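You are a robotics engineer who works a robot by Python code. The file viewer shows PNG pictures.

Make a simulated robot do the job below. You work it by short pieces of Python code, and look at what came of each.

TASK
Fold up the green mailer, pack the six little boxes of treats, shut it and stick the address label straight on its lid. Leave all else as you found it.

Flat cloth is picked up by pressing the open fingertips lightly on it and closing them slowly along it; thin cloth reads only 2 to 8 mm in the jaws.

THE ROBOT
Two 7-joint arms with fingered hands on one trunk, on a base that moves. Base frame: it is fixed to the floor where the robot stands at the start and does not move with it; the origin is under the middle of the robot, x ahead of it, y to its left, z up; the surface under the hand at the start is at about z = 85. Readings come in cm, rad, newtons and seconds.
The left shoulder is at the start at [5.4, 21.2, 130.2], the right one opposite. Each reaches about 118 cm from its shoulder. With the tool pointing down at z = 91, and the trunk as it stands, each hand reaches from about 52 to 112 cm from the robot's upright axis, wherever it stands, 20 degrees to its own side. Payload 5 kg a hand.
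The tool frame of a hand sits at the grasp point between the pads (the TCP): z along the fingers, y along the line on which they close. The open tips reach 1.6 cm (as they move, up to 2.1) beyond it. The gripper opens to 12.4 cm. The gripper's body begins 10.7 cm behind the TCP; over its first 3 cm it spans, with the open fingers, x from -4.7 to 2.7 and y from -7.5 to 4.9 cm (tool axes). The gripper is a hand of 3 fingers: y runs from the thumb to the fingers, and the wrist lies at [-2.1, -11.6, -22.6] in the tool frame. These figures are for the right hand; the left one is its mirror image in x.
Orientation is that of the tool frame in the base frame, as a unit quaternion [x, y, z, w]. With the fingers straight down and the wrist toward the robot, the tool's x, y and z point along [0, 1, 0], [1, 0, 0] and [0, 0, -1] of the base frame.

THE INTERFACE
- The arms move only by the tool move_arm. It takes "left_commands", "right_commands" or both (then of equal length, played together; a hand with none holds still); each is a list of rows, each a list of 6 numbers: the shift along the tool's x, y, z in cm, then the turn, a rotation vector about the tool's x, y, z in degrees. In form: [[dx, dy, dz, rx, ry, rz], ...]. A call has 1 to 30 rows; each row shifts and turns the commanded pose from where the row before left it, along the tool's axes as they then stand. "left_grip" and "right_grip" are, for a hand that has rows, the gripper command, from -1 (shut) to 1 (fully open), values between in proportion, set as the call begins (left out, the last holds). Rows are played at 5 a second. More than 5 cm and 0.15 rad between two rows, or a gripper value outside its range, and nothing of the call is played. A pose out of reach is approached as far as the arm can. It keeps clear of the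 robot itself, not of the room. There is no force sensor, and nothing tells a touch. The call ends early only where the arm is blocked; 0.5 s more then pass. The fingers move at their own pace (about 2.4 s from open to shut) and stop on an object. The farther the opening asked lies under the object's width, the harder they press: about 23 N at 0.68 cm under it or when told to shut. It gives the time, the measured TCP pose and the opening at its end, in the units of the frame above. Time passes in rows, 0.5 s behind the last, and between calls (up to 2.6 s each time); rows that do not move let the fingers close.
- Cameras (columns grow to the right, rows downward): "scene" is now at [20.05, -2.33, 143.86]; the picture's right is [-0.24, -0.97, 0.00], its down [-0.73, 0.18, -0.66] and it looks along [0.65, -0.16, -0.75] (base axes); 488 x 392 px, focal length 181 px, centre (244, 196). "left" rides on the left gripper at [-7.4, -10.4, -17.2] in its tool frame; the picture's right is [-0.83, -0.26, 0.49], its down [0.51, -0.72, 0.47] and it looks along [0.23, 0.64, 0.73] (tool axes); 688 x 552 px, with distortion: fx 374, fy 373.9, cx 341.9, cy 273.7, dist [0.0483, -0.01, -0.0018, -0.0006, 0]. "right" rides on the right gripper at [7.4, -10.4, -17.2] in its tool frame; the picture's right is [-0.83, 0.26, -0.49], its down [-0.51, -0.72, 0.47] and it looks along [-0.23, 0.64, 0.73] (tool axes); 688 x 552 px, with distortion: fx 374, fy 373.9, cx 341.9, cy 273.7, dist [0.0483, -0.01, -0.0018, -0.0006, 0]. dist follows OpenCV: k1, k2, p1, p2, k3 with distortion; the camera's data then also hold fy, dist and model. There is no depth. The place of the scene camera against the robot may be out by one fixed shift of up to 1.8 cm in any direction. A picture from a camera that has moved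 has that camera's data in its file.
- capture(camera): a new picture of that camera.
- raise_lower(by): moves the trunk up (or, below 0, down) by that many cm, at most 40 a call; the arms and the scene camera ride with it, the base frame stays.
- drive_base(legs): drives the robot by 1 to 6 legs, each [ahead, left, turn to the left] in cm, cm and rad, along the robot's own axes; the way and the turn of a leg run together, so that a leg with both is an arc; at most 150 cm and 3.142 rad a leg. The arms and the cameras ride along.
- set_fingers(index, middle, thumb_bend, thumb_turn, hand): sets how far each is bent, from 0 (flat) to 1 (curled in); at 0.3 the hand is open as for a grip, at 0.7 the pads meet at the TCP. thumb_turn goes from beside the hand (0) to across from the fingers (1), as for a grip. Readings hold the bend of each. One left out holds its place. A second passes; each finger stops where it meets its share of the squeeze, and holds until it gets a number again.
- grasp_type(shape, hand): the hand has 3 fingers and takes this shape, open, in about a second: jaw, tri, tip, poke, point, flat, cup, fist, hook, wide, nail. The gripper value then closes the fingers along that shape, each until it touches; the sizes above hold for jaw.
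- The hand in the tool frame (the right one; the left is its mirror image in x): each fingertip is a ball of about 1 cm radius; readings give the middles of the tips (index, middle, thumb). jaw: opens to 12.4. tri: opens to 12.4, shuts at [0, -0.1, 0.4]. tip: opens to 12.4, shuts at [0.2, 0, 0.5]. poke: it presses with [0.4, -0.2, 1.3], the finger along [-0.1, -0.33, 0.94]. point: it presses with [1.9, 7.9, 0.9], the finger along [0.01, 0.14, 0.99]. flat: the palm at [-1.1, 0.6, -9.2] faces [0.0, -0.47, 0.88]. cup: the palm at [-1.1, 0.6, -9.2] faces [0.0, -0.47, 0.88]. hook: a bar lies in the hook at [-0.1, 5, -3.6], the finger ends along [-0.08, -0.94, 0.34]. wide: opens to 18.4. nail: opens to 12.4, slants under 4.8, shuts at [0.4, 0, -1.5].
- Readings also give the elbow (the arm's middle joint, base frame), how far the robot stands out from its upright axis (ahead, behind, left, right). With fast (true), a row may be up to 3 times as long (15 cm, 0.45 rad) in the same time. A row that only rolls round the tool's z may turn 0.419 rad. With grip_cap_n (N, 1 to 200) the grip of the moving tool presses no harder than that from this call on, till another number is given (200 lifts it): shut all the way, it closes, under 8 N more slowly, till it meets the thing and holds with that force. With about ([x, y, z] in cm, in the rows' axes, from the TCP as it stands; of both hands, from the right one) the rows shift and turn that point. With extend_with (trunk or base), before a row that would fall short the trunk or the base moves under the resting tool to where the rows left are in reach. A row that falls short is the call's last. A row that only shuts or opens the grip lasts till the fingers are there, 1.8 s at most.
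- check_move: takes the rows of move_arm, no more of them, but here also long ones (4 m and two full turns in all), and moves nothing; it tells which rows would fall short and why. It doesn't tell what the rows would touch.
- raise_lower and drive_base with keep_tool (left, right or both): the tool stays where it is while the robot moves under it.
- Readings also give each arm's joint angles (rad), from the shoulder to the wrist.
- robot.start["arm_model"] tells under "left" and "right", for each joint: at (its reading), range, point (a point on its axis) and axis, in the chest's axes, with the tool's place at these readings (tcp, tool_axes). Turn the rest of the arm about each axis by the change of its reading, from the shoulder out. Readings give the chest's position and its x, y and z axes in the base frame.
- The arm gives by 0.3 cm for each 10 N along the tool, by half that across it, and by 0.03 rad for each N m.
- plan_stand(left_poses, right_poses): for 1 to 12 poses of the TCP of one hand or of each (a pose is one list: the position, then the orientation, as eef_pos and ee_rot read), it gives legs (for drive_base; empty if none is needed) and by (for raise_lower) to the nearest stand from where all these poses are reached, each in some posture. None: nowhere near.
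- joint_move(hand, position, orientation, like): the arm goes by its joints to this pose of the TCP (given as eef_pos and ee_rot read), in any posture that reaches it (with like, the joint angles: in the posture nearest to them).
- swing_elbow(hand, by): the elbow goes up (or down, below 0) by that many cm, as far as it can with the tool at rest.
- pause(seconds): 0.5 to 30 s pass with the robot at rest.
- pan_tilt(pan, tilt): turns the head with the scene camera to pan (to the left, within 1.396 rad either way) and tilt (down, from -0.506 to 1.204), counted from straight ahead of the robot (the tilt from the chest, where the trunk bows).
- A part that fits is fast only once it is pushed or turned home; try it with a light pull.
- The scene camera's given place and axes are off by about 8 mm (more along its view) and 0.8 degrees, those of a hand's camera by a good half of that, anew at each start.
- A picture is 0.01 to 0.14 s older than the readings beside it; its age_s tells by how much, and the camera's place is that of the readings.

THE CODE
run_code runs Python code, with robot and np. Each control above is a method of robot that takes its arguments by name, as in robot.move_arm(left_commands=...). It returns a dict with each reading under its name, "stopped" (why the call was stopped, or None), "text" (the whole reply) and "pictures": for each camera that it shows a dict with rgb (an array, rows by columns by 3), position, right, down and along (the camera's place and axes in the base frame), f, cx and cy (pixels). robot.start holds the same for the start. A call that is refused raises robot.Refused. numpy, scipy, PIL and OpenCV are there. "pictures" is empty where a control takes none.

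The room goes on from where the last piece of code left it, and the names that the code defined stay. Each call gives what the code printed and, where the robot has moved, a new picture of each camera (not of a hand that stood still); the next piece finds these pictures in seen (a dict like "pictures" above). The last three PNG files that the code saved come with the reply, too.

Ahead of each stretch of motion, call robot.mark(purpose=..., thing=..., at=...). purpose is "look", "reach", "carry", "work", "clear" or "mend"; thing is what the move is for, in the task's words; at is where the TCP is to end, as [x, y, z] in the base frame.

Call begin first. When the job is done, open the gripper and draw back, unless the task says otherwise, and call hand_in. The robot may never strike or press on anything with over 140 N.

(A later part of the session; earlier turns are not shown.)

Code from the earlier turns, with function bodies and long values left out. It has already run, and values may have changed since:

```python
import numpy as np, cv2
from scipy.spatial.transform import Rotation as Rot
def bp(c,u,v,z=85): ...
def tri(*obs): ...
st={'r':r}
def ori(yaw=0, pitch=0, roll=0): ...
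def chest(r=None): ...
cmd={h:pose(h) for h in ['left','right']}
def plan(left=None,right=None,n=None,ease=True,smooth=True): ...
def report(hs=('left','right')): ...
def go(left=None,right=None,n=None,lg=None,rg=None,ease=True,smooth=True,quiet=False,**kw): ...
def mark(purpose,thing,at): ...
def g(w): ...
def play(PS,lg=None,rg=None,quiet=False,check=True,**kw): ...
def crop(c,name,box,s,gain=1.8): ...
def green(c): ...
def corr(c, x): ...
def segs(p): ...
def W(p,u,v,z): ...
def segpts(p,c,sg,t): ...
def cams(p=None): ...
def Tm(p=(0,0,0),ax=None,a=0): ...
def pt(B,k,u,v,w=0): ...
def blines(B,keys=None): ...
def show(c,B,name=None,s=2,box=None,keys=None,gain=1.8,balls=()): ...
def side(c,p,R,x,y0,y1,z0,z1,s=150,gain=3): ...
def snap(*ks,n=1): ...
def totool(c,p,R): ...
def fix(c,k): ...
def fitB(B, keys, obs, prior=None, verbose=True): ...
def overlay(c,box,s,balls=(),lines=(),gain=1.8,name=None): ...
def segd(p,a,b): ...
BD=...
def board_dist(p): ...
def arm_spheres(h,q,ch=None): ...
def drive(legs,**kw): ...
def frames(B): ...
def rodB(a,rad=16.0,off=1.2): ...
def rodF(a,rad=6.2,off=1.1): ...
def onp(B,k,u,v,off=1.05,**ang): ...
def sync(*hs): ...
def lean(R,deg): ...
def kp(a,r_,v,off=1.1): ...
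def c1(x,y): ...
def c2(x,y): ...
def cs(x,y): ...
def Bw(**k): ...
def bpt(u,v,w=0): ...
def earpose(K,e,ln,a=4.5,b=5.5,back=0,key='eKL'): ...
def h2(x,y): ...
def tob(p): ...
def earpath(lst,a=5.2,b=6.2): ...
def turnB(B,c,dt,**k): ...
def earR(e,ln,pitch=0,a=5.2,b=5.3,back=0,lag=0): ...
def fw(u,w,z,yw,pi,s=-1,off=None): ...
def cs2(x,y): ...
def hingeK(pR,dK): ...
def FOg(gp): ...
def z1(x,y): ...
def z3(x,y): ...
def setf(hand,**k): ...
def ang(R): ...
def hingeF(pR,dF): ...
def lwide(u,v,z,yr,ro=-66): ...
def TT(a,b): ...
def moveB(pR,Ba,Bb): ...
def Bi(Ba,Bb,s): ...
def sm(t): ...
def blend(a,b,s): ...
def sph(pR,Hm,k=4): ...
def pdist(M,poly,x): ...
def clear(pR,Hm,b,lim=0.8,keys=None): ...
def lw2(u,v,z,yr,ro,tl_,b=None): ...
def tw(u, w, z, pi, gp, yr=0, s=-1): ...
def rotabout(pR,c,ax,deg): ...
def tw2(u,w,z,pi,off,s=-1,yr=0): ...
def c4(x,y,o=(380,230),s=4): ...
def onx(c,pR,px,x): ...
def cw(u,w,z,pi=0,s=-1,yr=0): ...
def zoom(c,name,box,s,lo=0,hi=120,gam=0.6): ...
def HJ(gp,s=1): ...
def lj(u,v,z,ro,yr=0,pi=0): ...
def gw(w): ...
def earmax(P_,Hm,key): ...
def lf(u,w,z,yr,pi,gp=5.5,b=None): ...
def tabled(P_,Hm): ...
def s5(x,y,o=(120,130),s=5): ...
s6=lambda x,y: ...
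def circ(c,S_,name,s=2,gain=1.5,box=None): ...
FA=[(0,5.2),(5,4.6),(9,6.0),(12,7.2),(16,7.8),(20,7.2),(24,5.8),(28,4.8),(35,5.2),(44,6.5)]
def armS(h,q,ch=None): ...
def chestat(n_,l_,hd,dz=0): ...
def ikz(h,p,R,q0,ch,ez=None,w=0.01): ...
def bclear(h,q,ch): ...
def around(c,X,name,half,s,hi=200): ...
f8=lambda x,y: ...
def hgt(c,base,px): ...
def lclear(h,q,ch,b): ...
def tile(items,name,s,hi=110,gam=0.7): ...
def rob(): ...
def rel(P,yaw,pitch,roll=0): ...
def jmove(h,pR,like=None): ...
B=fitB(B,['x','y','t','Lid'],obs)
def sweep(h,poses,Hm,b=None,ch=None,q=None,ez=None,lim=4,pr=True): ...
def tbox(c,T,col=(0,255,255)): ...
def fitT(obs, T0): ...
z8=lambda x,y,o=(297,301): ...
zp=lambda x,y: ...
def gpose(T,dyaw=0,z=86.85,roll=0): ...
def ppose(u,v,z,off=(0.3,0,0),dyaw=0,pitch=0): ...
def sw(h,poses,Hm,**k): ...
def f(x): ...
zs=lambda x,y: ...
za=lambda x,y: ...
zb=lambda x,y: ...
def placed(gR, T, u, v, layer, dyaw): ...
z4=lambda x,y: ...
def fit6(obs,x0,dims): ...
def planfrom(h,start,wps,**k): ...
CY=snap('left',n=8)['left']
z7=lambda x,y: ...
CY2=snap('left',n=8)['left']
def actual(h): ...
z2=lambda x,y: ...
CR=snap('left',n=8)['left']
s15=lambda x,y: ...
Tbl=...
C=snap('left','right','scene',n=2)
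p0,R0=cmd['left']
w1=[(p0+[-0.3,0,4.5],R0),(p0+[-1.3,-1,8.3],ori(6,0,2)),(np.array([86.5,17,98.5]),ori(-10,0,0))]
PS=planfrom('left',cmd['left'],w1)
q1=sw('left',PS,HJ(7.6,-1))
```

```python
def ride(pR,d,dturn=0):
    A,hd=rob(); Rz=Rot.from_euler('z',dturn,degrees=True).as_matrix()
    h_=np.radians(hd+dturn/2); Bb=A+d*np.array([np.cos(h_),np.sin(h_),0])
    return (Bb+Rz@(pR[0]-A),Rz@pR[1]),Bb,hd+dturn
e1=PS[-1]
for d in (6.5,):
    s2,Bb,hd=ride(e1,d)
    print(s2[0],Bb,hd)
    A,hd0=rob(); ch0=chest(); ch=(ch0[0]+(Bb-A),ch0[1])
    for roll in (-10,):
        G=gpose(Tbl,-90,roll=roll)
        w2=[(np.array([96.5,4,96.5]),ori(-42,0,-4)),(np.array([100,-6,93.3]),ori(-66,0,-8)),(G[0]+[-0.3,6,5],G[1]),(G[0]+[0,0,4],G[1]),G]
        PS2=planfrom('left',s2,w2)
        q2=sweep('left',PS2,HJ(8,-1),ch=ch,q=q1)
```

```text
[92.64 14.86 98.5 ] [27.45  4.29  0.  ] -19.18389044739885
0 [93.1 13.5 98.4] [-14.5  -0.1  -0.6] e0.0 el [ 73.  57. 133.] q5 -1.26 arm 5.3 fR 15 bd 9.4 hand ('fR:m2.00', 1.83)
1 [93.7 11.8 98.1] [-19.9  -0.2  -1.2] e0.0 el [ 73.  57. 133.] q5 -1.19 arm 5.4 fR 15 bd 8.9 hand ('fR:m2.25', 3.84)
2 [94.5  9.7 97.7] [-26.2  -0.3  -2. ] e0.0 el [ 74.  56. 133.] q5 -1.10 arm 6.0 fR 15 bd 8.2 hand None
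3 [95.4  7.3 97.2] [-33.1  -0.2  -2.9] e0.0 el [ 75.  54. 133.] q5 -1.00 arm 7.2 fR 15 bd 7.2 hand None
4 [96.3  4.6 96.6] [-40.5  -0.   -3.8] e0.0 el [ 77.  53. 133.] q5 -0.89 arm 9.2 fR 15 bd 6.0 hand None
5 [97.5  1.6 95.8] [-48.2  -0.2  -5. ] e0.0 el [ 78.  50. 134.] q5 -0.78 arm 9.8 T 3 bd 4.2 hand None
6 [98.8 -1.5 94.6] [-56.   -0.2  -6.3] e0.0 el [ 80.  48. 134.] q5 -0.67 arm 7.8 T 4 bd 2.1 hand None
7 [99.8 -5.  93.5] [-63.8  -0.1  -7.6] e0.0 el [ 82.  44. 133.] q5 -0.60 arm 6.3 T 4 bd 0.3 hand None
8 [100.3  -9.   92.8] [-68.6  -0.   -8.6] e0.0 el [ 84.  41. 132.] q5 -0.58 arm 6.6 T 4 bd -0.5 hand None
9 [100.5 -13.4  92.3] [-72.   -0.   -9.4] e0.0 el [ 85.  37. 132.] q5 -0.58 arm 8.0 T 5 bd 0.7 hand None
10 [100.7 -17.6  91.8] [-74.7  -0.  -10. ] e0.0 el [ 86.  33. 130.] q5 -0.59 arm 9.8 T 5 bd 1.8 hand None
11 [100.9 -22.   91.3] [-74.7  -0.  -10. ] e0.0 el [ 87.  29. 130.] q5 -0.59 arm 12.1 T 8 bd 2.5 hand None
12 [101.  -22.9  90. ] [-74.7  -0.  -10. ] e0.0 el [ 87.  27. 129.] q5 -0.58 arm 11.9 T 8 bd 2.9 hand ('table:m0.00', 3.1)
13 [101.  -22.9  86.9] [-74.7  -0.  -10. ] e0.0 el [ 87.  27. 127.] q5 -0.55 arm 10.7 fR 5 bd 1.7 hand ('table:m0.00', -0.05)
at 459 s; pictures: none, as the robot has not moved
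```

```python
print(BD)
def bwho(h,q,ch): 
    v=[board_dist(x)-r_-0.3 for x,r_ in armS(h,q,ch)]; return round(min(v),1),int(np.argmin(v))
print(len(FA),FA)
for yaw in (-75,-85):
  for roll in (-8,-12,-16):
    for l_ in (-4,-8,-12,-17,-23):
        out=[]
        for n_,z_ in ((101,91),(103,91),(103,89.5),(105,91)):
            q,e=ikz('left',np.array([n_,l_,z_]),ori(yaw,0,roll),q2,ch)
            out.append(bwho('left',q,ch))
        print(yaw,roll,l_,out)
```

```text
{'BL': array([73.2, -1.8, 85.1]), 'TL': array([ 88.6,  -3.3, 111.9]), 'TR': array([ 85. , -45.4, 110.6]), 'BR': array([ 69.8, -43.9,  85.1])}
10 [(0, 5.2), (5, 4.6), (9, 6.0), (12, 7.2), (16, 7.8), (20, 7.2), (24, 5.8), (28, 4.8), (35, 5.2), (44, 6.5)]
-75 -8 -4 [(np.float64(4.4), 16), (np.float64(5.6), 16), (np.float64(6.1), 16), (np.float64(6.9), 16)]
-75 -8 -8 [(np.float64(1.8), 16), (np.float64(3.5), 16), (np.float64(4.2), 16), (np.float64(5.2), 16)]
-75 -8 -12 [(np.float64(1.7), 16), (np.float64(3.4), 16), (np.float64(4.1), 16), (np.float64(5.2), 16)]
-75 -8 -17 [(np.float64(2.0), 16), (np.float64(3.7), 16), (np.float64(4.5), 16), (np.float64(5.6), 16)]
-75 -8 -23 [(np.float64(2.4), 16), (np.float64(4.1), 3), (np.float64(3.4), 3), (np.float64(5.1), 4)]
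-75 -12 -4 [(np.float64(5.2), 16), (np.float64(6.5), 16), (np.float64(7.0), 16), (np.float64(8.0), 16)]
-75 -12 -8 [(np.float64(2.7), 16), (np.float64(4.5), 16), (np.float64(5.1), 16), (np.float64(6.3), 16)]
-75 -12 -12 [(np.float64(2.5), 16), (np.float64(4.3), 16), (np.float64(4.9), 16), (np.float64(6.2), 16)]
-75 -12 -17 [(np.float64(2.8), 16), (np.float64(4.7), 16), (np.float64(5.3), 16), (np.float64(6.6), 16)]
-75 -12 -23 [(np.float64(3.3), 16), (np.float64(4.8), 3), (np.float64(4.2), 4), (np.float64(5.5), 4)]
-75 -16 -4 [(np.float64(6.1), 16), (np.float64(7.5), 16), (np.float64(7.9), 16), (np.float64(9.1), 16)]
-75 -16 -8 [(np.float64(3.8), 16), (np.float64(5.6), 16), (np.float64(6.1), 16), (np.float64(7.5), 16)]
-75 -16 -12 [(np.float64(3.5), 16), (np.float64(5.4), 16), (np.float64(5.9), 16), (np.float64(7.3), 16)]
-75 -16 -17 [(np.float64(3.9), 16), (np.float64(5.8), 16), (np.float64(6.2), 16), (np.float64(7.7), 16)]
-75 -16 -23 [(np.float64(4.3), 16), (np.float64(5.3), 4), (np.float64(4.7), 4), (np.float64(6.0), 4)]
-85 -8 -4 [(np.float64(6.3), 16), (np.float64(7.4), 16), (np.float64(7.9), 16), (np.float64(8.8), 16)]
-85 -8 -8 [(np.float64(3.5), 16), (np.float64(5.1), 16), (np.float64(5.7), 16), (np.float64(6.8), 16)]
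-85 -8 -12 [(np.float64(2.6), 16), (np.float64(4.4), 16), (np.float64(5.1), 16), (np.float64(6.3), 16)]
-85 -8 -17 [(np.float64(3.0), 16), (np.float64(4.8), 16), (np.float64(5.4), 16), (np.float64(6.6), 16)]
-85 -8 -23 [(np.float64(3.4), 16), (np.float64(4.7), 4), (np.float64(4.1), 4), (np.float64(5.5), 4)]
-85 -12 -4 [(np.float64(7.0), 16), (np.float64(8.3), 16), (np.float64(8.7), 16), (np.float64(9.8), 16)]
-85 -12 -8 [(np.float64(4.4), 16), (np.float64(6.1), 16), (np.float64(6.6), 16), (np.float64(7.9), 16)]
-85 -12 -12 [(np.float64(3.5), 16), (np.float64(5.4), 16), (np.float64(6.0), 16), (np.float64(7.4), 16)]
-85 -12 -17 [(np.float64(3.9), 16), (np.float64(5.8), 16), (np.float64(6.3), 16), (np.float64(7.7), 16)]
-85 -12 -23 [(np.float64(4.4), 16), (np.float64(5.2), 4), (np.float64(4.6), 4), (np.float64(6.0), 4)]
-85 -16 -4 [(np.float64(7.8), 16), (np.float64(9.2), 16), (np.float64(9.6), 16), (np.float64(10.8), 16)]
-85 -16 -8 [(np.float64(5.4), 16), (np.float64(7.2), 16), (np.float64(7.6), 16), (np.float64(9.1), 16)]
-85 -16 -12 [(np.float64(4.7), 16), (np.float64(6.6), 16), (np.float64(7.0), 16), (np.float64(8.5), 16)]
-85 -16 -17 [(np.float64(5.0), 16), (np.float64(7.0), 16), (np.float64(7.4), 16), (np.float64(8.9), 16)]
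-85 -16 -23 [(np.float64(4.8), 4), (np.float64(5.6), 4), (np.float64(5.1), 4), (np.float64(6.5), 4)]
at 459 s; pictures: none, as the robot has not moved
```

```python
w1=[(p0+[-0.3,0,4.5],R0),(p0+[-1.3,-1,8.3],ori(6,0,2)),(np.array([87.5,17,98.3]),ori(-12,0,-1)),(np.array([88.5,10.5,97.5]),ori(-30,0,-4))]
PS=planfrom('left',cmd['left'],w1); q1=sw('left',PS,HJ(7.6,-1))
for d in (6.5,):
    s2,Bb,hd=ride(PS[-1],d); ch=(ch0[0]+(Bb-A),ch0[1]); print(s2[0])
    for ez in (None,136):
        G=gpose(Tbl,-90,z=87.0,roll=-12)
        w2=[(np.array([99.5,2,94]),ori(-60,0,-10)),(np.array([102.3,-7,91]),ori(-78,0,-14)),(G[0]+[0.8,7,3.4],ori(-77,0,-14)),(G[0]+[0,0,3],G[1]),G]
        PS2=planfrom('left',s2,w2)
        q2=sw('left',PS2,HJ(8,-1),ch=ch,q=q1,ez=ez)
```

```text
0 [89.2 27.2 92.1] [-0. -0.  0.] e0.0 el [ 61.  64. 130.] q5 -1.24 arm 5.2 Lid 15 bd 18.5 hand ('F:t0.75', 1.18)
2 [87.9 25.1 97.8] [ 2.8 -0.1  1.5] e0.0 el [ 62.  63. 132.] q5 -1.40 arm 7.9 Lid 15 bd 17.3 hand ('F:t0.00', 3.53)
4 [87.5 16.9 98.3] [-12.2  -0.   -1. ] e0.0 el [ 66.  60. 133.] q5 -1.27 arm 9.5 fR 15 bd 14.7 hand None
6 [88.1 11.9 97.9] [-25.3  -0.1  -3.2] e0.0 el [ 68.  58. 133.] q5 -1.09 arm 9.7 fR 15 bd 11.6 hand None
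7 [88.5 10.5 97.5] [-30.   0.  -4.] e0.0 el [ 68.  58. 133.] q5 -1.02 arm 9.7 fR 15 bd 10.3 hand None
[94.64  8.36 97.5 ]
0 [95.4  8.  97.1] [-34.6  -0.2  -4.9] e0.0 el [ 74.  56. 133.] q5 -0.94 arm 6.1 fR 15 bd 8.4 hand None
2 [97.4  5.7 95.7] [-47.   -0.4  -7.4] e0.0 el [ 76.  54. 133.] q5 -0.74 arm 6.6 fR 14 bd 8.0 hand None
4 [99.9  1.3 93.7] [-62.1  -0.1 -10.5] e0.0 el [ 79.  50. 133.] q5 -0.59 arm 4.3 T 3 bd 6.7 hand None
6 [102.3  -7.   91. ] [-78.  -0. -14.] e0.0 el [ 84.  41. 128.] q5 -0.67 arm 1.7 T 4 bd 5.3 hand ('table:m0.00', 3.91)
8 [101.8 -15.9  90.4] [-77.  -0. -14.] e0.0 el [ 86.  34. 128.] q5 -0.63 arm 7.1 T 5 bd 4.4 hand ('table:m0.00', 3.36)
10 [101.  -22.9  90. ] [-74.7   0.  -12. ] e0.0 el [ 87.  27. 129.] q5 -0.58 arm 11.6 T 8 bd 3.3 hand ('table:m0.00', 2.98)
11 [101.  -22.9  87. ] [-74.7   0.  -12. ] e0.0 el [ 87.  27. 127.] q5 -0.56 arm 10.4 fR 5 bd 2.3 hand ('table:m0.00', 0.04)
0 [95.4  8.  97.1] [-34.6  -0.2  -4.9] e0.0 el [ 75.  55. 136.] q5 -0.88 arm 6.1 fR 15 bd 8.4 hand None
2 [97.4  5.7 95.7] [-47.   -0.4  -7.4] e0.0 el [ 76.  53. 136.] q5 -0.68 arm 6.6 fR 14 bd 8.0 hand None
4 [99.9  1.3 93.7] [-62.1  -0.1 -10.5] e0.0 el [ 80.  48. 136.] q5 -0.50 arm 4.7 T 3 bd 6.7 hand None
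6 [102.3  -7.   91. ] [-78.  -0. -14.] e0.0 el [ 85.  38. 136.] q5 -0.48 arm 4.0 T 4 bd 5.3 hand ('table:m0.00', 3.91)
8 [101.8 -15.9  90.4] [-77.  -0. -14.] e0.0 el [ 87.  30. 136.] q5 -0.43 arm 10.1 T 5 bd 4.4 hand ('table:m0.00', 3.36)
10 [101.  -22.9  90. ] [-74.7   0.  -12. ] e0.0 el [ 87.  23. 136.] q5 -0.38 arm 14.9 fR 4 bd 3.7 hand ('table:m0.00', 2.98)
11 [101.  -22.9  87. ] [-74.7   0.  -12. ] e0.0 el [ 87.  21. 136.] q5 -0.30 arm 14.2 fR 4 bd 2.9 hand ('table:m0.00', 0.04)
at 459 s; pictures: none, as the robot has not moved
```

```python
mark('clear','red box of treats',PS[-1][0])
play({'left':PS})
mark('reach','blue box of treats',G[0])
r=drive([[6.5,0,0]])
st['r']=robot.swing_elbow(hand='left',by=5); report(['left'])
C=snap('left','scene',n=2)
zoom(C['scene'],'s.png',(0,0,488,392),2); zoom(C['left'],'l.png',(0,0,688,552),2,hi=160)
print(rob(),chest())
```

```text
rows 8
left p [88.29 10.47 97.62] dev [-0.21 -0.03  0.12] rot [-0.06 -0.17 -0.02] gap 7.5 jaw elbow [ 67.99  57.41 133.4 ] 
   tips [[92.33, 8.11, 97.05], [93.25, 10.28, 96.99], [83.7, 12.11, 97.43]] tool [[-0.78, 4.62, 0.46], [1.58, 4.72, 0.48], [-0.07, -4.87, 0.32]] 
   q [2.154, 1.161, -2.065, 2.222, 0.845, -1.019, 1.3]
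robot [27.23  4.47  0.  ] -19.584960903990428 stopped None
left p [94.46  8.2  97.82] dev [0.02 0.12 0.32] rot [-0.14 -0.09  0.38] gap 7.5 jaw elbow [ 74.13  55.45 133.35] 
   tips [[98.5, 5.84, 97.25], [99.42, 8.01, 97.19], [89.87, 9.84, 97.63]] tool [[-0.78, 4.62, 0.46], [1.58, 4.72, 0.48], [-0.07, -4.87, 0.32]] 
   q [2.154, 1.162, -2.065, 2.222, 0.845, -1.018, 1.302]
right p [ 63.84 -29.58  99.09] dev [-0.02  0.21  0.09] rot [-0.01 -0.17  0.2 ] gap 3.22 fingers elbow [  1.26 -28.74  90.48] 
   tips [[65.42, -28.01, 100.55], [66.16, -30.34, 100.64], [62.91, -30.22, 97.23]] tool [[0.91, 2.42, 0.62], [-1.53, 2.41, 0.47], [-0.27, -2.13, 0.35]] 
   q [-0.152, 0.38, 0.326, 2.449, 1.522, -0.733, -0.885]
left p [94.51  8.22 97.79] dev [0.06 0.14 0.29] rot [-0.14 -0.09  0.48] gap 7.5 jaw elbow [ 75.15  53.9  137.49] 
   tips [[98.55, 5.87, 97.22], [99.47, 8.05, 97.16], [89.91, 9.86, 97.6]] tool [[-0.78, 4.62, 0.46], [1.58, 4.72, 0.48], [-0.07, -4.87, 0.32]] 
   q [2.365, 1.103, -2.309, 2.225, 0.843, -0.935, 1.393]
(array([27.23,  4.48,  0.  ]), np.float64(-19.584960903990428)) (array([ 30.71,   3.24, 130.7 ]), array([[ 0.88,  0.33,  0.34],
       [-0.31,  0.94, -0.12],
       [-0.36, -0.  ,  0.93]]))
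at 464 s; pictures: scene, right, left, s.png, l.png
```

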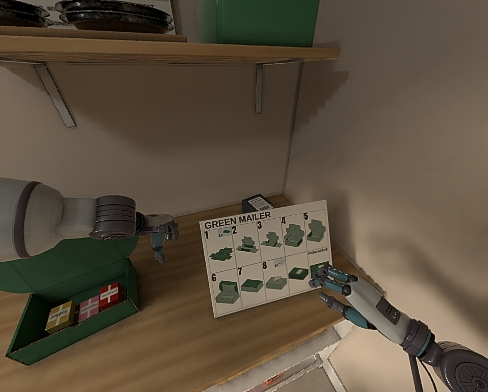

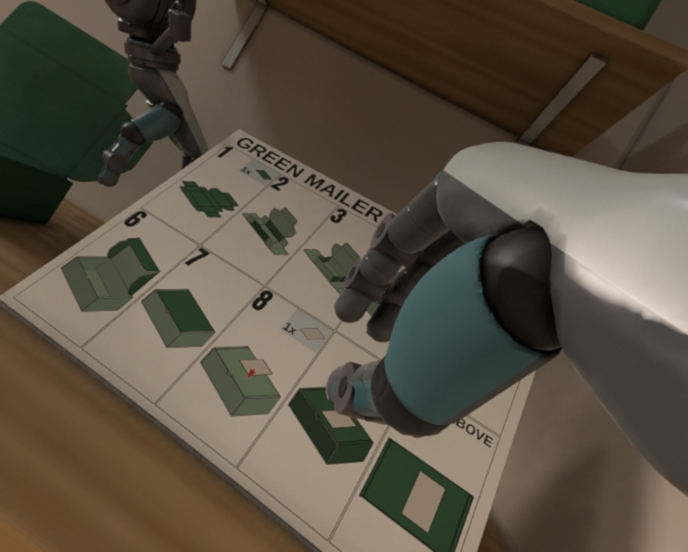

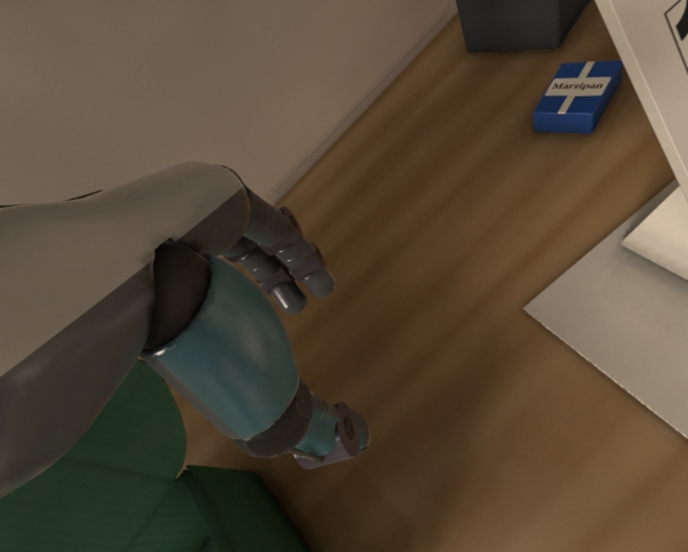

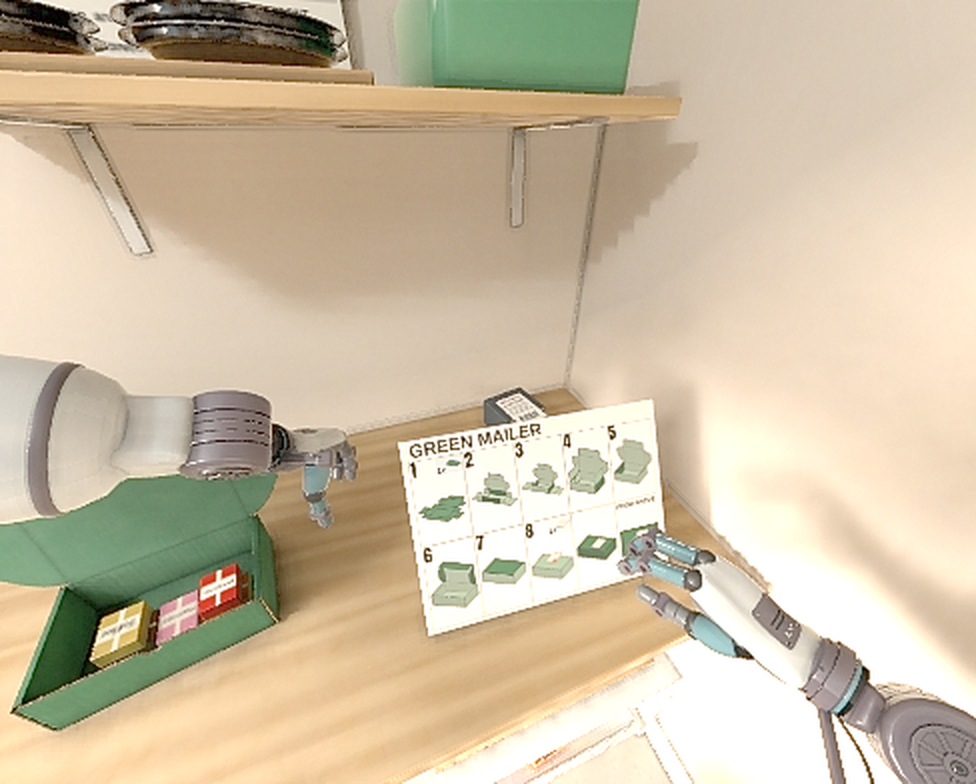

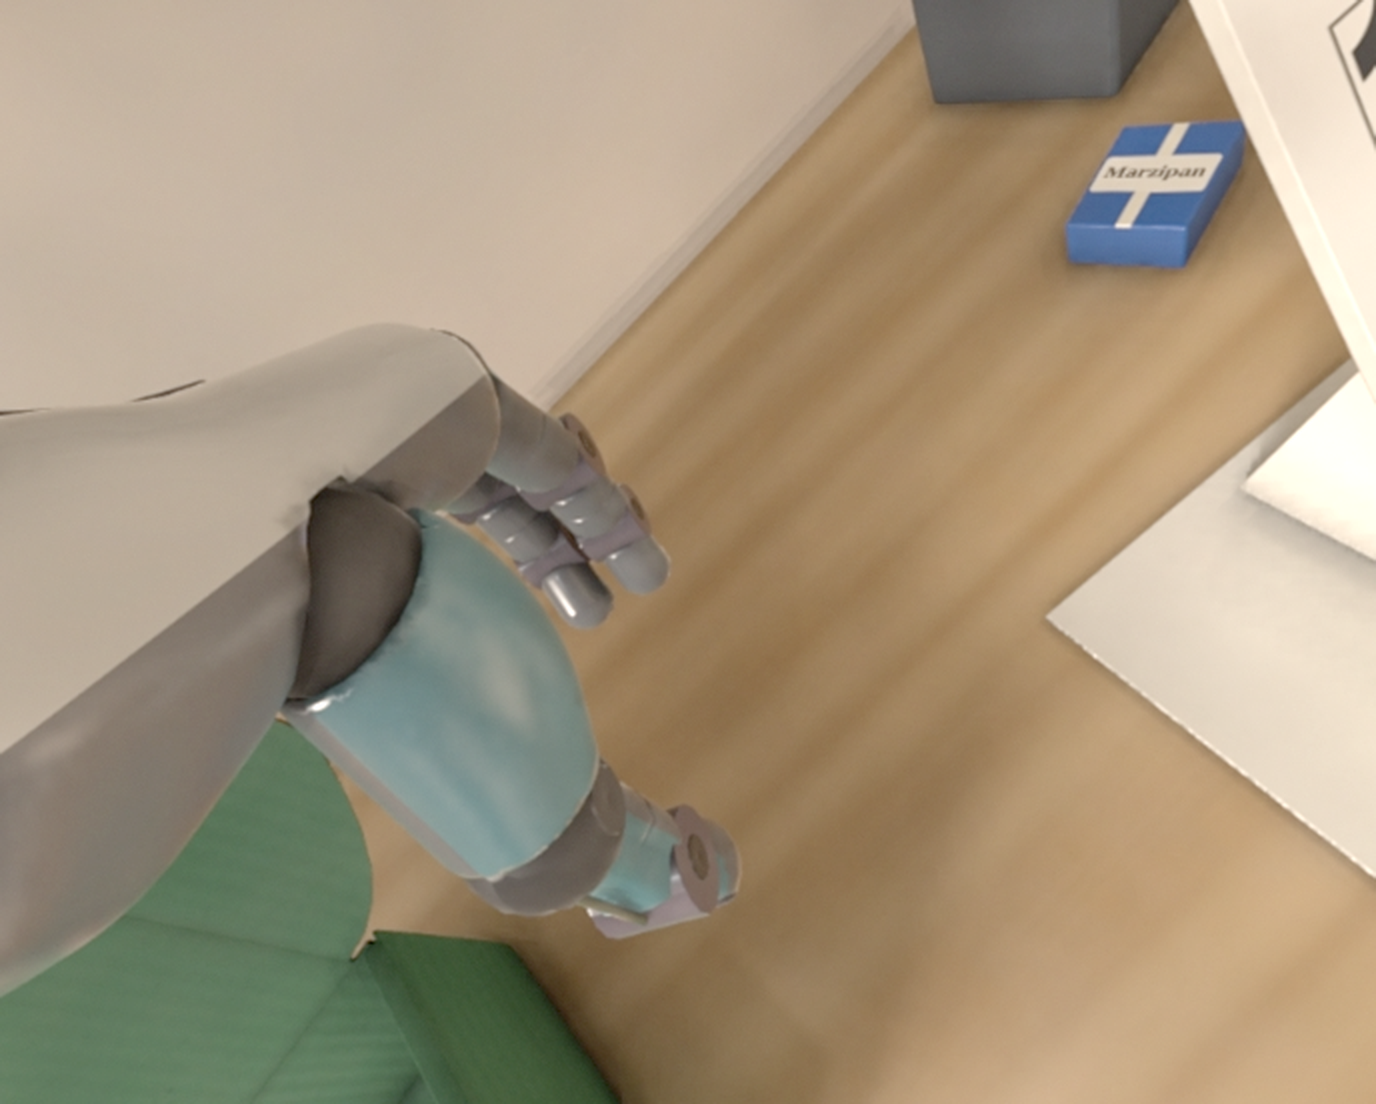

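```python
CB0=snap('left','right','scene',n=3)
G=gpose(Tbl,-90,z=86.9,roll=-12)
w2=[(np.array([99.5,2,94]),ori(-60,0,-10)),(np.array([102.3,-7,91.2]),ori(-78,0,-14)),(G[0]+[0.8,7,3.6],ori(-77,0,-14))]
PS2=planfrom('left',cmd['left'],w2)
q2=sw('left',PS2,HJ(8,-1))
play({'left':PS2},lg=g(8.2))
CB=snap('left','scene',n=3)
zoom(CB['left'],'l.png',(0,0,688,552),2,hi=160)
zoom(CB0['right'],'r.png',(0,100,560,552),3,hi=160)
```

```text
0 [95.2  7.8 97.1] [-34.9  -0.2  -4.9] e0.0 el [ 75.  54. 138.] q5 -0.85 arm 6.4 fR 15 bd 8.4 hand None
2 [97.4  5.6 95.7] [-47.1  -0.4  -7.4] e0.0 el [ 77.  52. 138.] q5 -0.63 arm 6.7 fR 14 bd 8.0 hand None
4 [99.8  1.4 93.7] [-61.8  -0.1 -10.4] e0.0 el [ 80.  47. 138.] q5 -0.46 arm 5.0 T 3 bd 6.7 hand None
6 [102.3  -6.1  91.3] [-76.4  -0.1 -13.7] e0.0 el [ 84.  41. 132.] q5 -0.58 arm 2.3 T 4 bd 5.2 hand None
8 [102.1 -13.2  90.6] [-77.3  -0.  -14. ] e0.0 el [ 86.  35. 131.] q5 -0.56 arm 6.1 T 5 bd 4.4 hand ('table:m0.00', 3.53)
9 [101.8 -15.9  90.5] [-77.   0. -14.] e0.0 el [ 86.  32. 131.] q5 -0.55 arm 8.1 T 5 bd 4.3 hand ('table:m0.00', 3.46)
rows 10
left p [101.95 -15.61  90.78] dev [0.19 0.33 0.23] rot [0.14 0.13 0.31] gap 8.04 jaw elbow [ 86.36  32.65 130.59] 
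   tips [[103.0, -20.6, 90.18], [105.15, -19.6, 89.69], [99.91, -10.92, 90.65]] tool [[-0.85, 5.04, 0.47], [1.57, 4.96, 0.51], [-0.02, -5.1, 0.45]] 
   q [1.979, 0.628, -2.002, 1.518, 1.873, -0.583, -0.063]
at 466 s; pictures: scene, left, l.png, r.png
```

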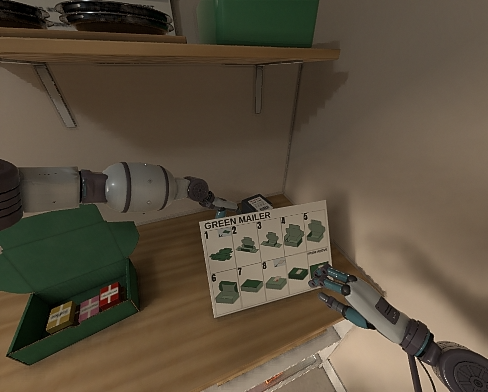

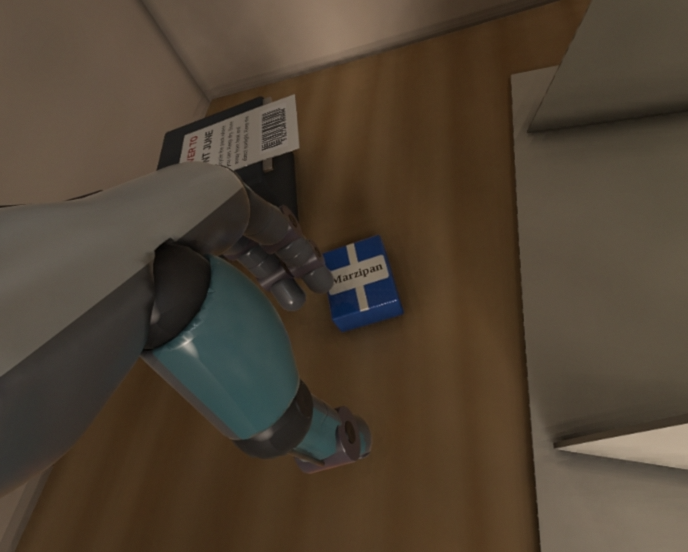

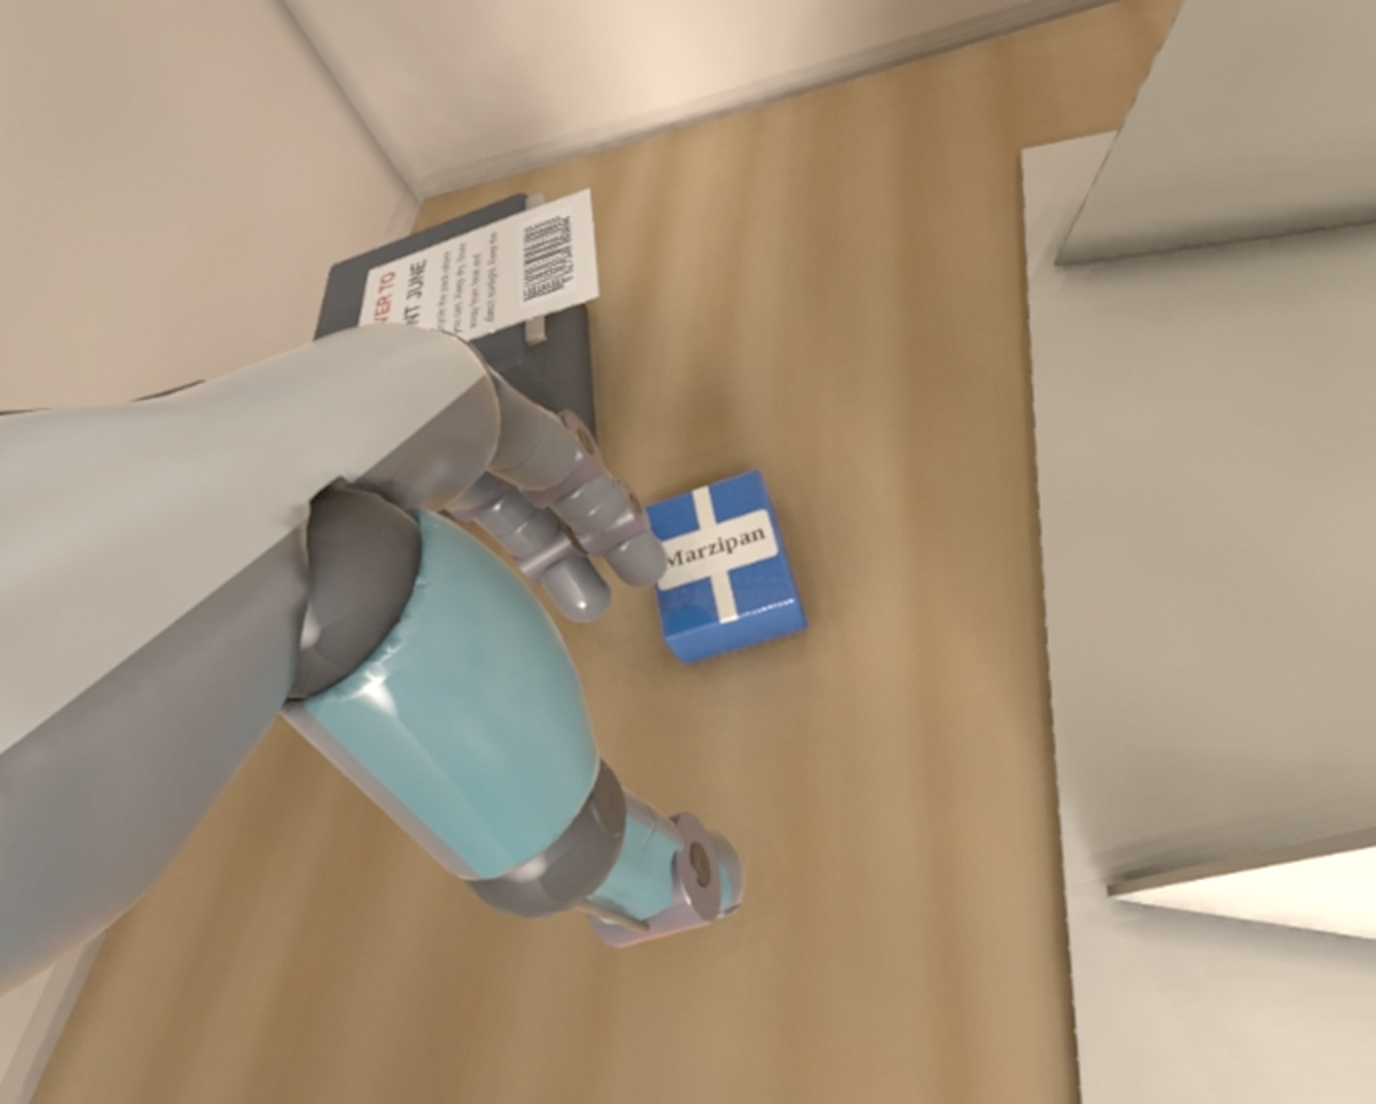

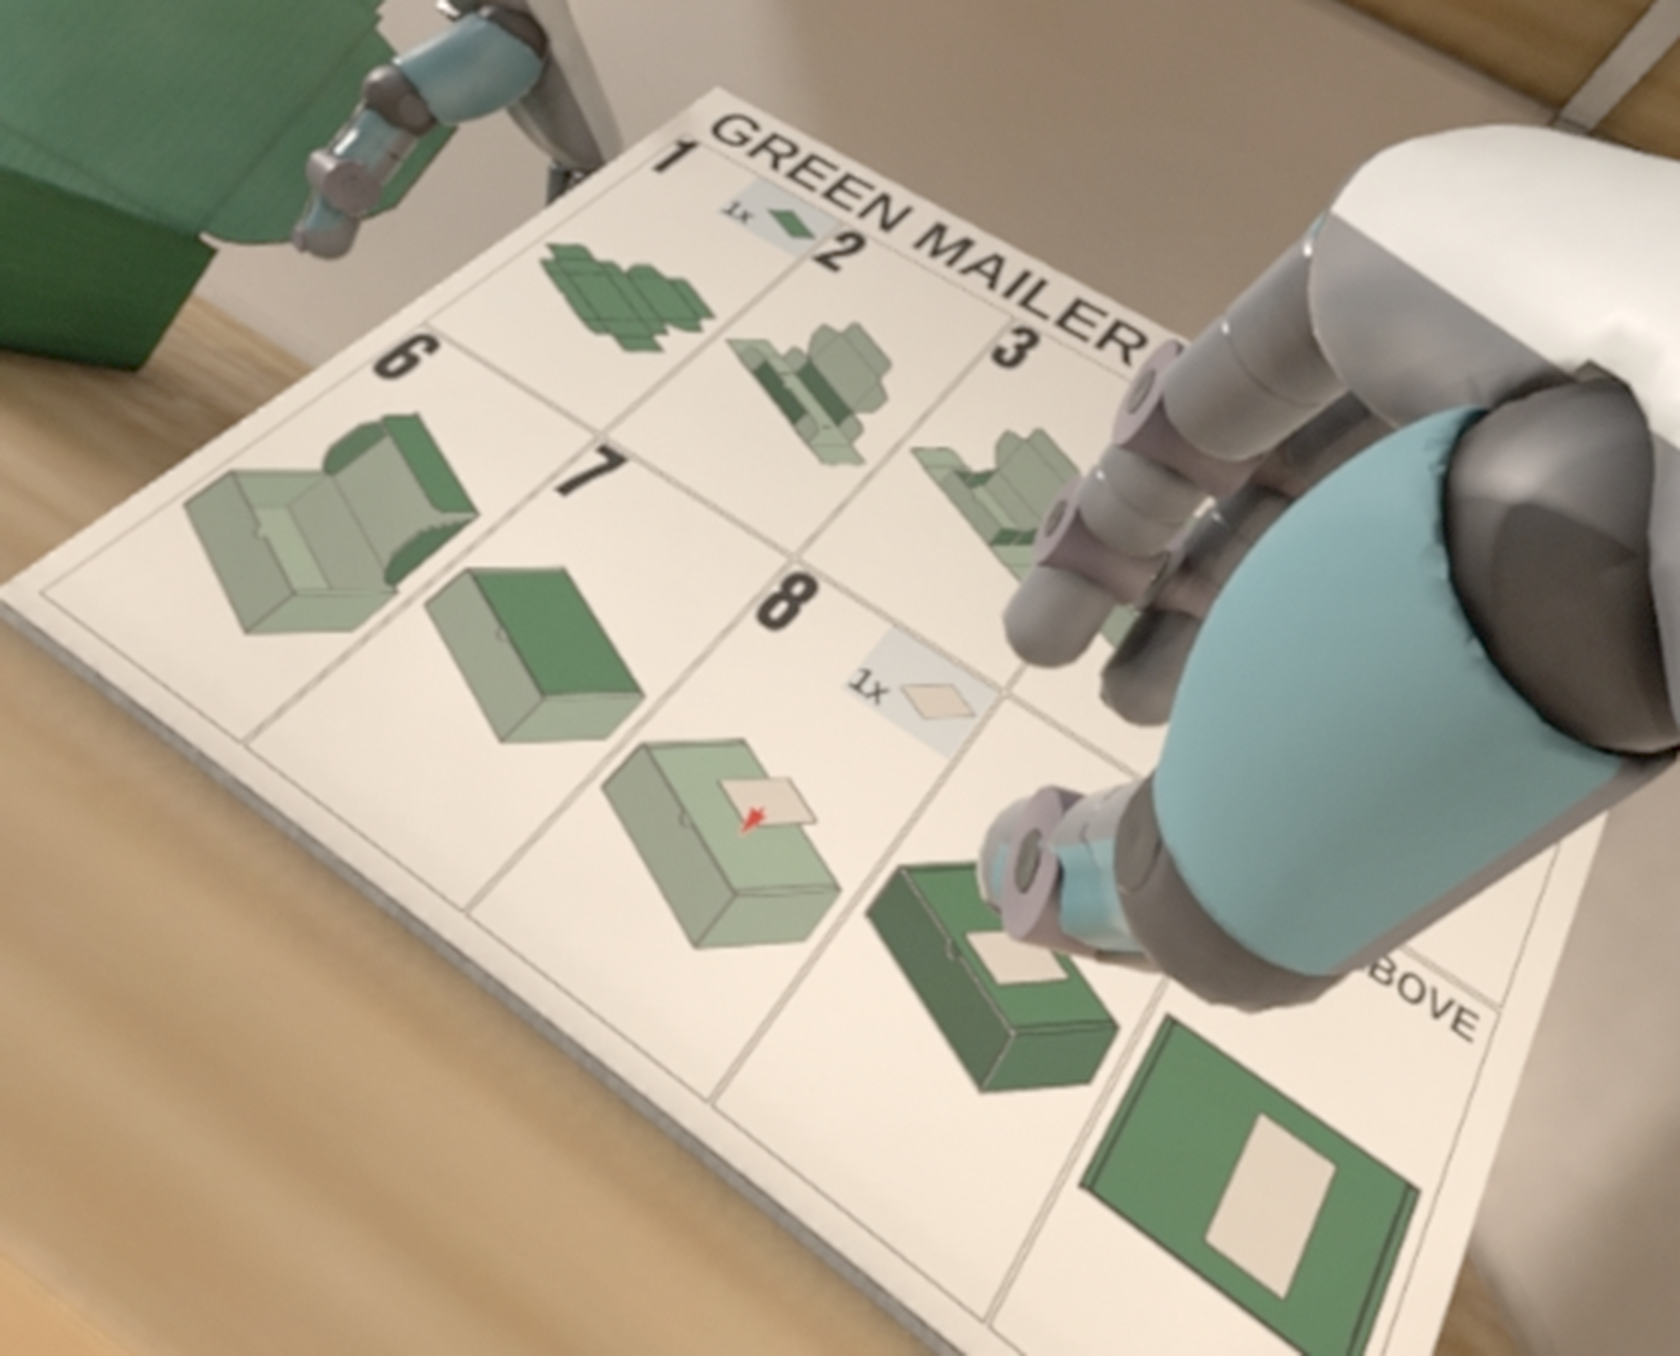

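```python
c=CB['left']
for nm,(x,y) in dict(far_r=(758,472),near_r=(798,599),near_l=(666,638)).items(): print(nm,bp(c,*h2(x,y),z=87.38))
for nm,(x,y) in dict(near_r=(807,627),near_l=(686,664)).items(): print(nm,bp(c,*h2(x,y),z=85.05))
c0=CB0['left']
for nm,(x,y) in dict(near_r=(1188,228),near_l=(1068,222),far_l=(1125,127),far_r=(1243,121)).items(): print(nm,bp(c0,*h2(x,y),z=87.38))
zoom(c,'l.png',(140,80,320,230),8,hi=160)
```

```text
far_r [ 99.73 -26.29  87.38]
near_r [ 98.08 -20.52  87.38]
near_l [102.85 -19.3   87.38]
near_r [ 98.18 -20.55  85.05]
near_l [102.84 -19.26  85.05]
near_r [ 98.33 -20.57  87.38]
near_l [103.2  -19.46  87.38]
far_l [104.69 -25.22  87.38]
far_r [100.08 -26.42  87.38]
at 466 s; pictures: l.png
```

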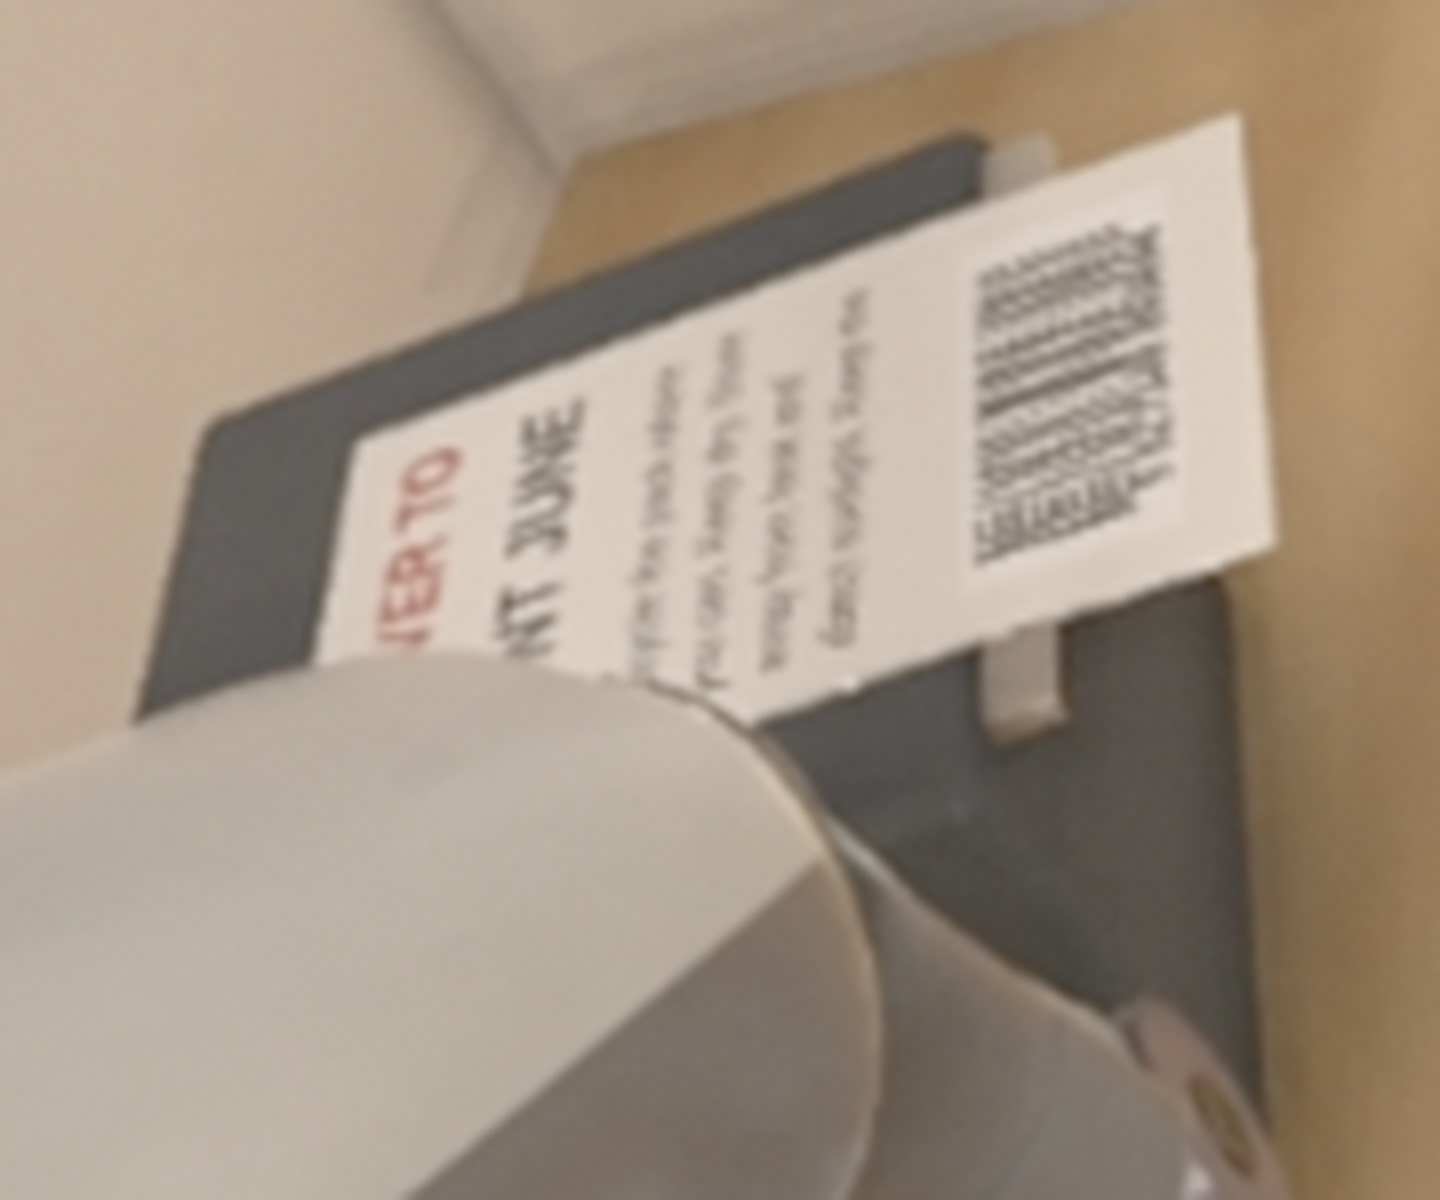

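```python
def cam(x): return x['left'] if 'left' in x else x
o8=lambda x,y:s5(x,y,(140,80),8)
LB={'FL':[(cam(CB),*o8(1279,545)),(cam(CR),*s5(887,296,(235,10),6)),(cam(CY2),*s5(990,308,(85,65),7)),(cam(CY),*s5(882,306,(135,80),7))],
'FR':[(cam(CB),*o8(1240,112)),(cam(CR),*s5(750,58,(235,10),6)),(cam(CY2),*s5(941,56,(85,65),7)),(cam(CY),*s5(820,60,(135,80),7))],
'BR':[(cam(CB),*o8(355,440)),(cam(CR),*s5(181,516,(235,10),6)),(cam(CY2),*s5(274,466,(85,65),7)),(cam(CY),*s5(203,426,(135,80),7))],
'BL':[(cam(CR),*s5(236,786,(235,10),6)),(cam(CY2),*s5(220,768,(85,65),7))]}
for k,v in LB.items(): print(k,tri(*v))
for x in (CB,CR,CY2,CY): print(cam(x)['position'])
Tbl=np.array([101.29,-22.82,15.2,4.92,6.05,2.33])
G=gpose(Tbl,-90,z=86.8,roll=-12); G=(G[0]-[0.15,0.3,0],G[1])
PS3=plan(left=[(G[0]+[0.1,0.8,3],G[1]),(G[0]+[0,0,1.5],G[1]),G],n=7)
q=sw('left',PS3['left'],HJ(8,-1))
```

```text
FL (array([105.16, -31.95,  92.61]), [0.02989541986024709, 0.039431045610063976, 0.11405132874180597, 0.17068481216439413])
FR (array([106.76, -39.34,  92.66]), [0.010936755967317151, 0.057242214580317675, 0.10169548021915528, 0.1551594748374118])
BR (array([118.  , -37.06,  92.72]), [0.02543805656304872, 0.058848142401439825, 0.1056136354765617, 0.16391700763093653])
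BL (array([116.45, -29.63,  92.54]), [0.010141020200873941, 0.010141020200884832])
[ 93.66  -8.29 110.44]
[ 99.56  -1.6  110.49]
[ 91.36  -1.04 105.59]
[ 91.94   0.8  109.34]
0 [101.6 -17.4  90.5] [-76.6  -0.  -13.7] e0.0 el [ 87.  32. 130.] q5 -0.56 arm 9.0 T 5 bd 4.2 hand ('table:m0.00', 3.45)
2 [101.2 -20.6  90.3] [-75.6  -0.  -12.8] e0.0 el [ 87.  29. 131.] q5 -0.53 arm 11.3 fR 4 bd 3.8 hand ('table:m0.00', 3.25)
4 [100.9 -22.9  89.4] [-74.8  -0.  -12. ] e0.0 el [ 87.  26. 131.] q5 -0.50 arm 12.7 fR 4 bd 3.3 hand ('table:m0.00', 2.34)
6 [100.9 -23.2  86.8] [-74.8  -0.  -12. ] e0.0 el [ 87.  25. 130.] q5 -0.48 arm 11.6 fR 5 bd 2.3 hand ('table:m0.00', -0.16)
at 466 s; pictures: none, as the robot has not moved
```

```python
LABEL=dict(FL=np.array([105.16,-31.95,92.62]),FR=np.array([106.76,-39.34,92.65]),BR=np.array([118.0,-37.06,92.68]),BL=np.array([116.43,-29.63,92.62]))
G=(G[0]+[0,0,0.1],G[1])
go(left=[(G[0]+[0.1,0.8,3],G[1]),(G[0]+[0,0,1.5],G[1]),G],n=7)
go(left=[G],n=1,lg=-1,grip_cap_n=8)
CB2=snap('left',n=3); zoom(CB2['left'],'l.png',(0,0,688,552),2,hi=160)
```

```text
rows 7
left p [101.1  -23.05  87.15] dev [0.23 0.2  0.2 ] rot [-0.21  0.22  0.18] gap 8.0 jaw elbow [ 87.34  25.49 129.49] 
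   tips [[102.35, -27.99, 86.57], [104.48, -26.91, 86.15], [98.9, -18.41, 87.02]] tool [[-0.85, 5.04, 0.47], [1.57, 4.96, 0.51], [-0.02, -5.12, 0.39]] 
   q [1.962, 0.468, -2.068, 1.438, 1.765, -0.485, 0.124]
rows 1
left p [101.08 -23.01  87.15] dev [0.21 0.23 0.2 ] rot [-0.16  0.12  0.29] gap 6.13 jaw elbow [ 87.34  25.49 129.49] 
   tips [[101.71, -26.49, 86.58], [104.13, -26.05, 86.12], [99.12, -18.95, 86.91]] tool [[-0.8, 3.45, 0.53], [1.62, 4.08, 0.58], [-0.02, -4.49, 0.47]] 
   q [1.962, 0.468, -2.07, 1.44, 1.763, -0.483, 0.127]
at 469 s; pictures: scene, left, l.png
```

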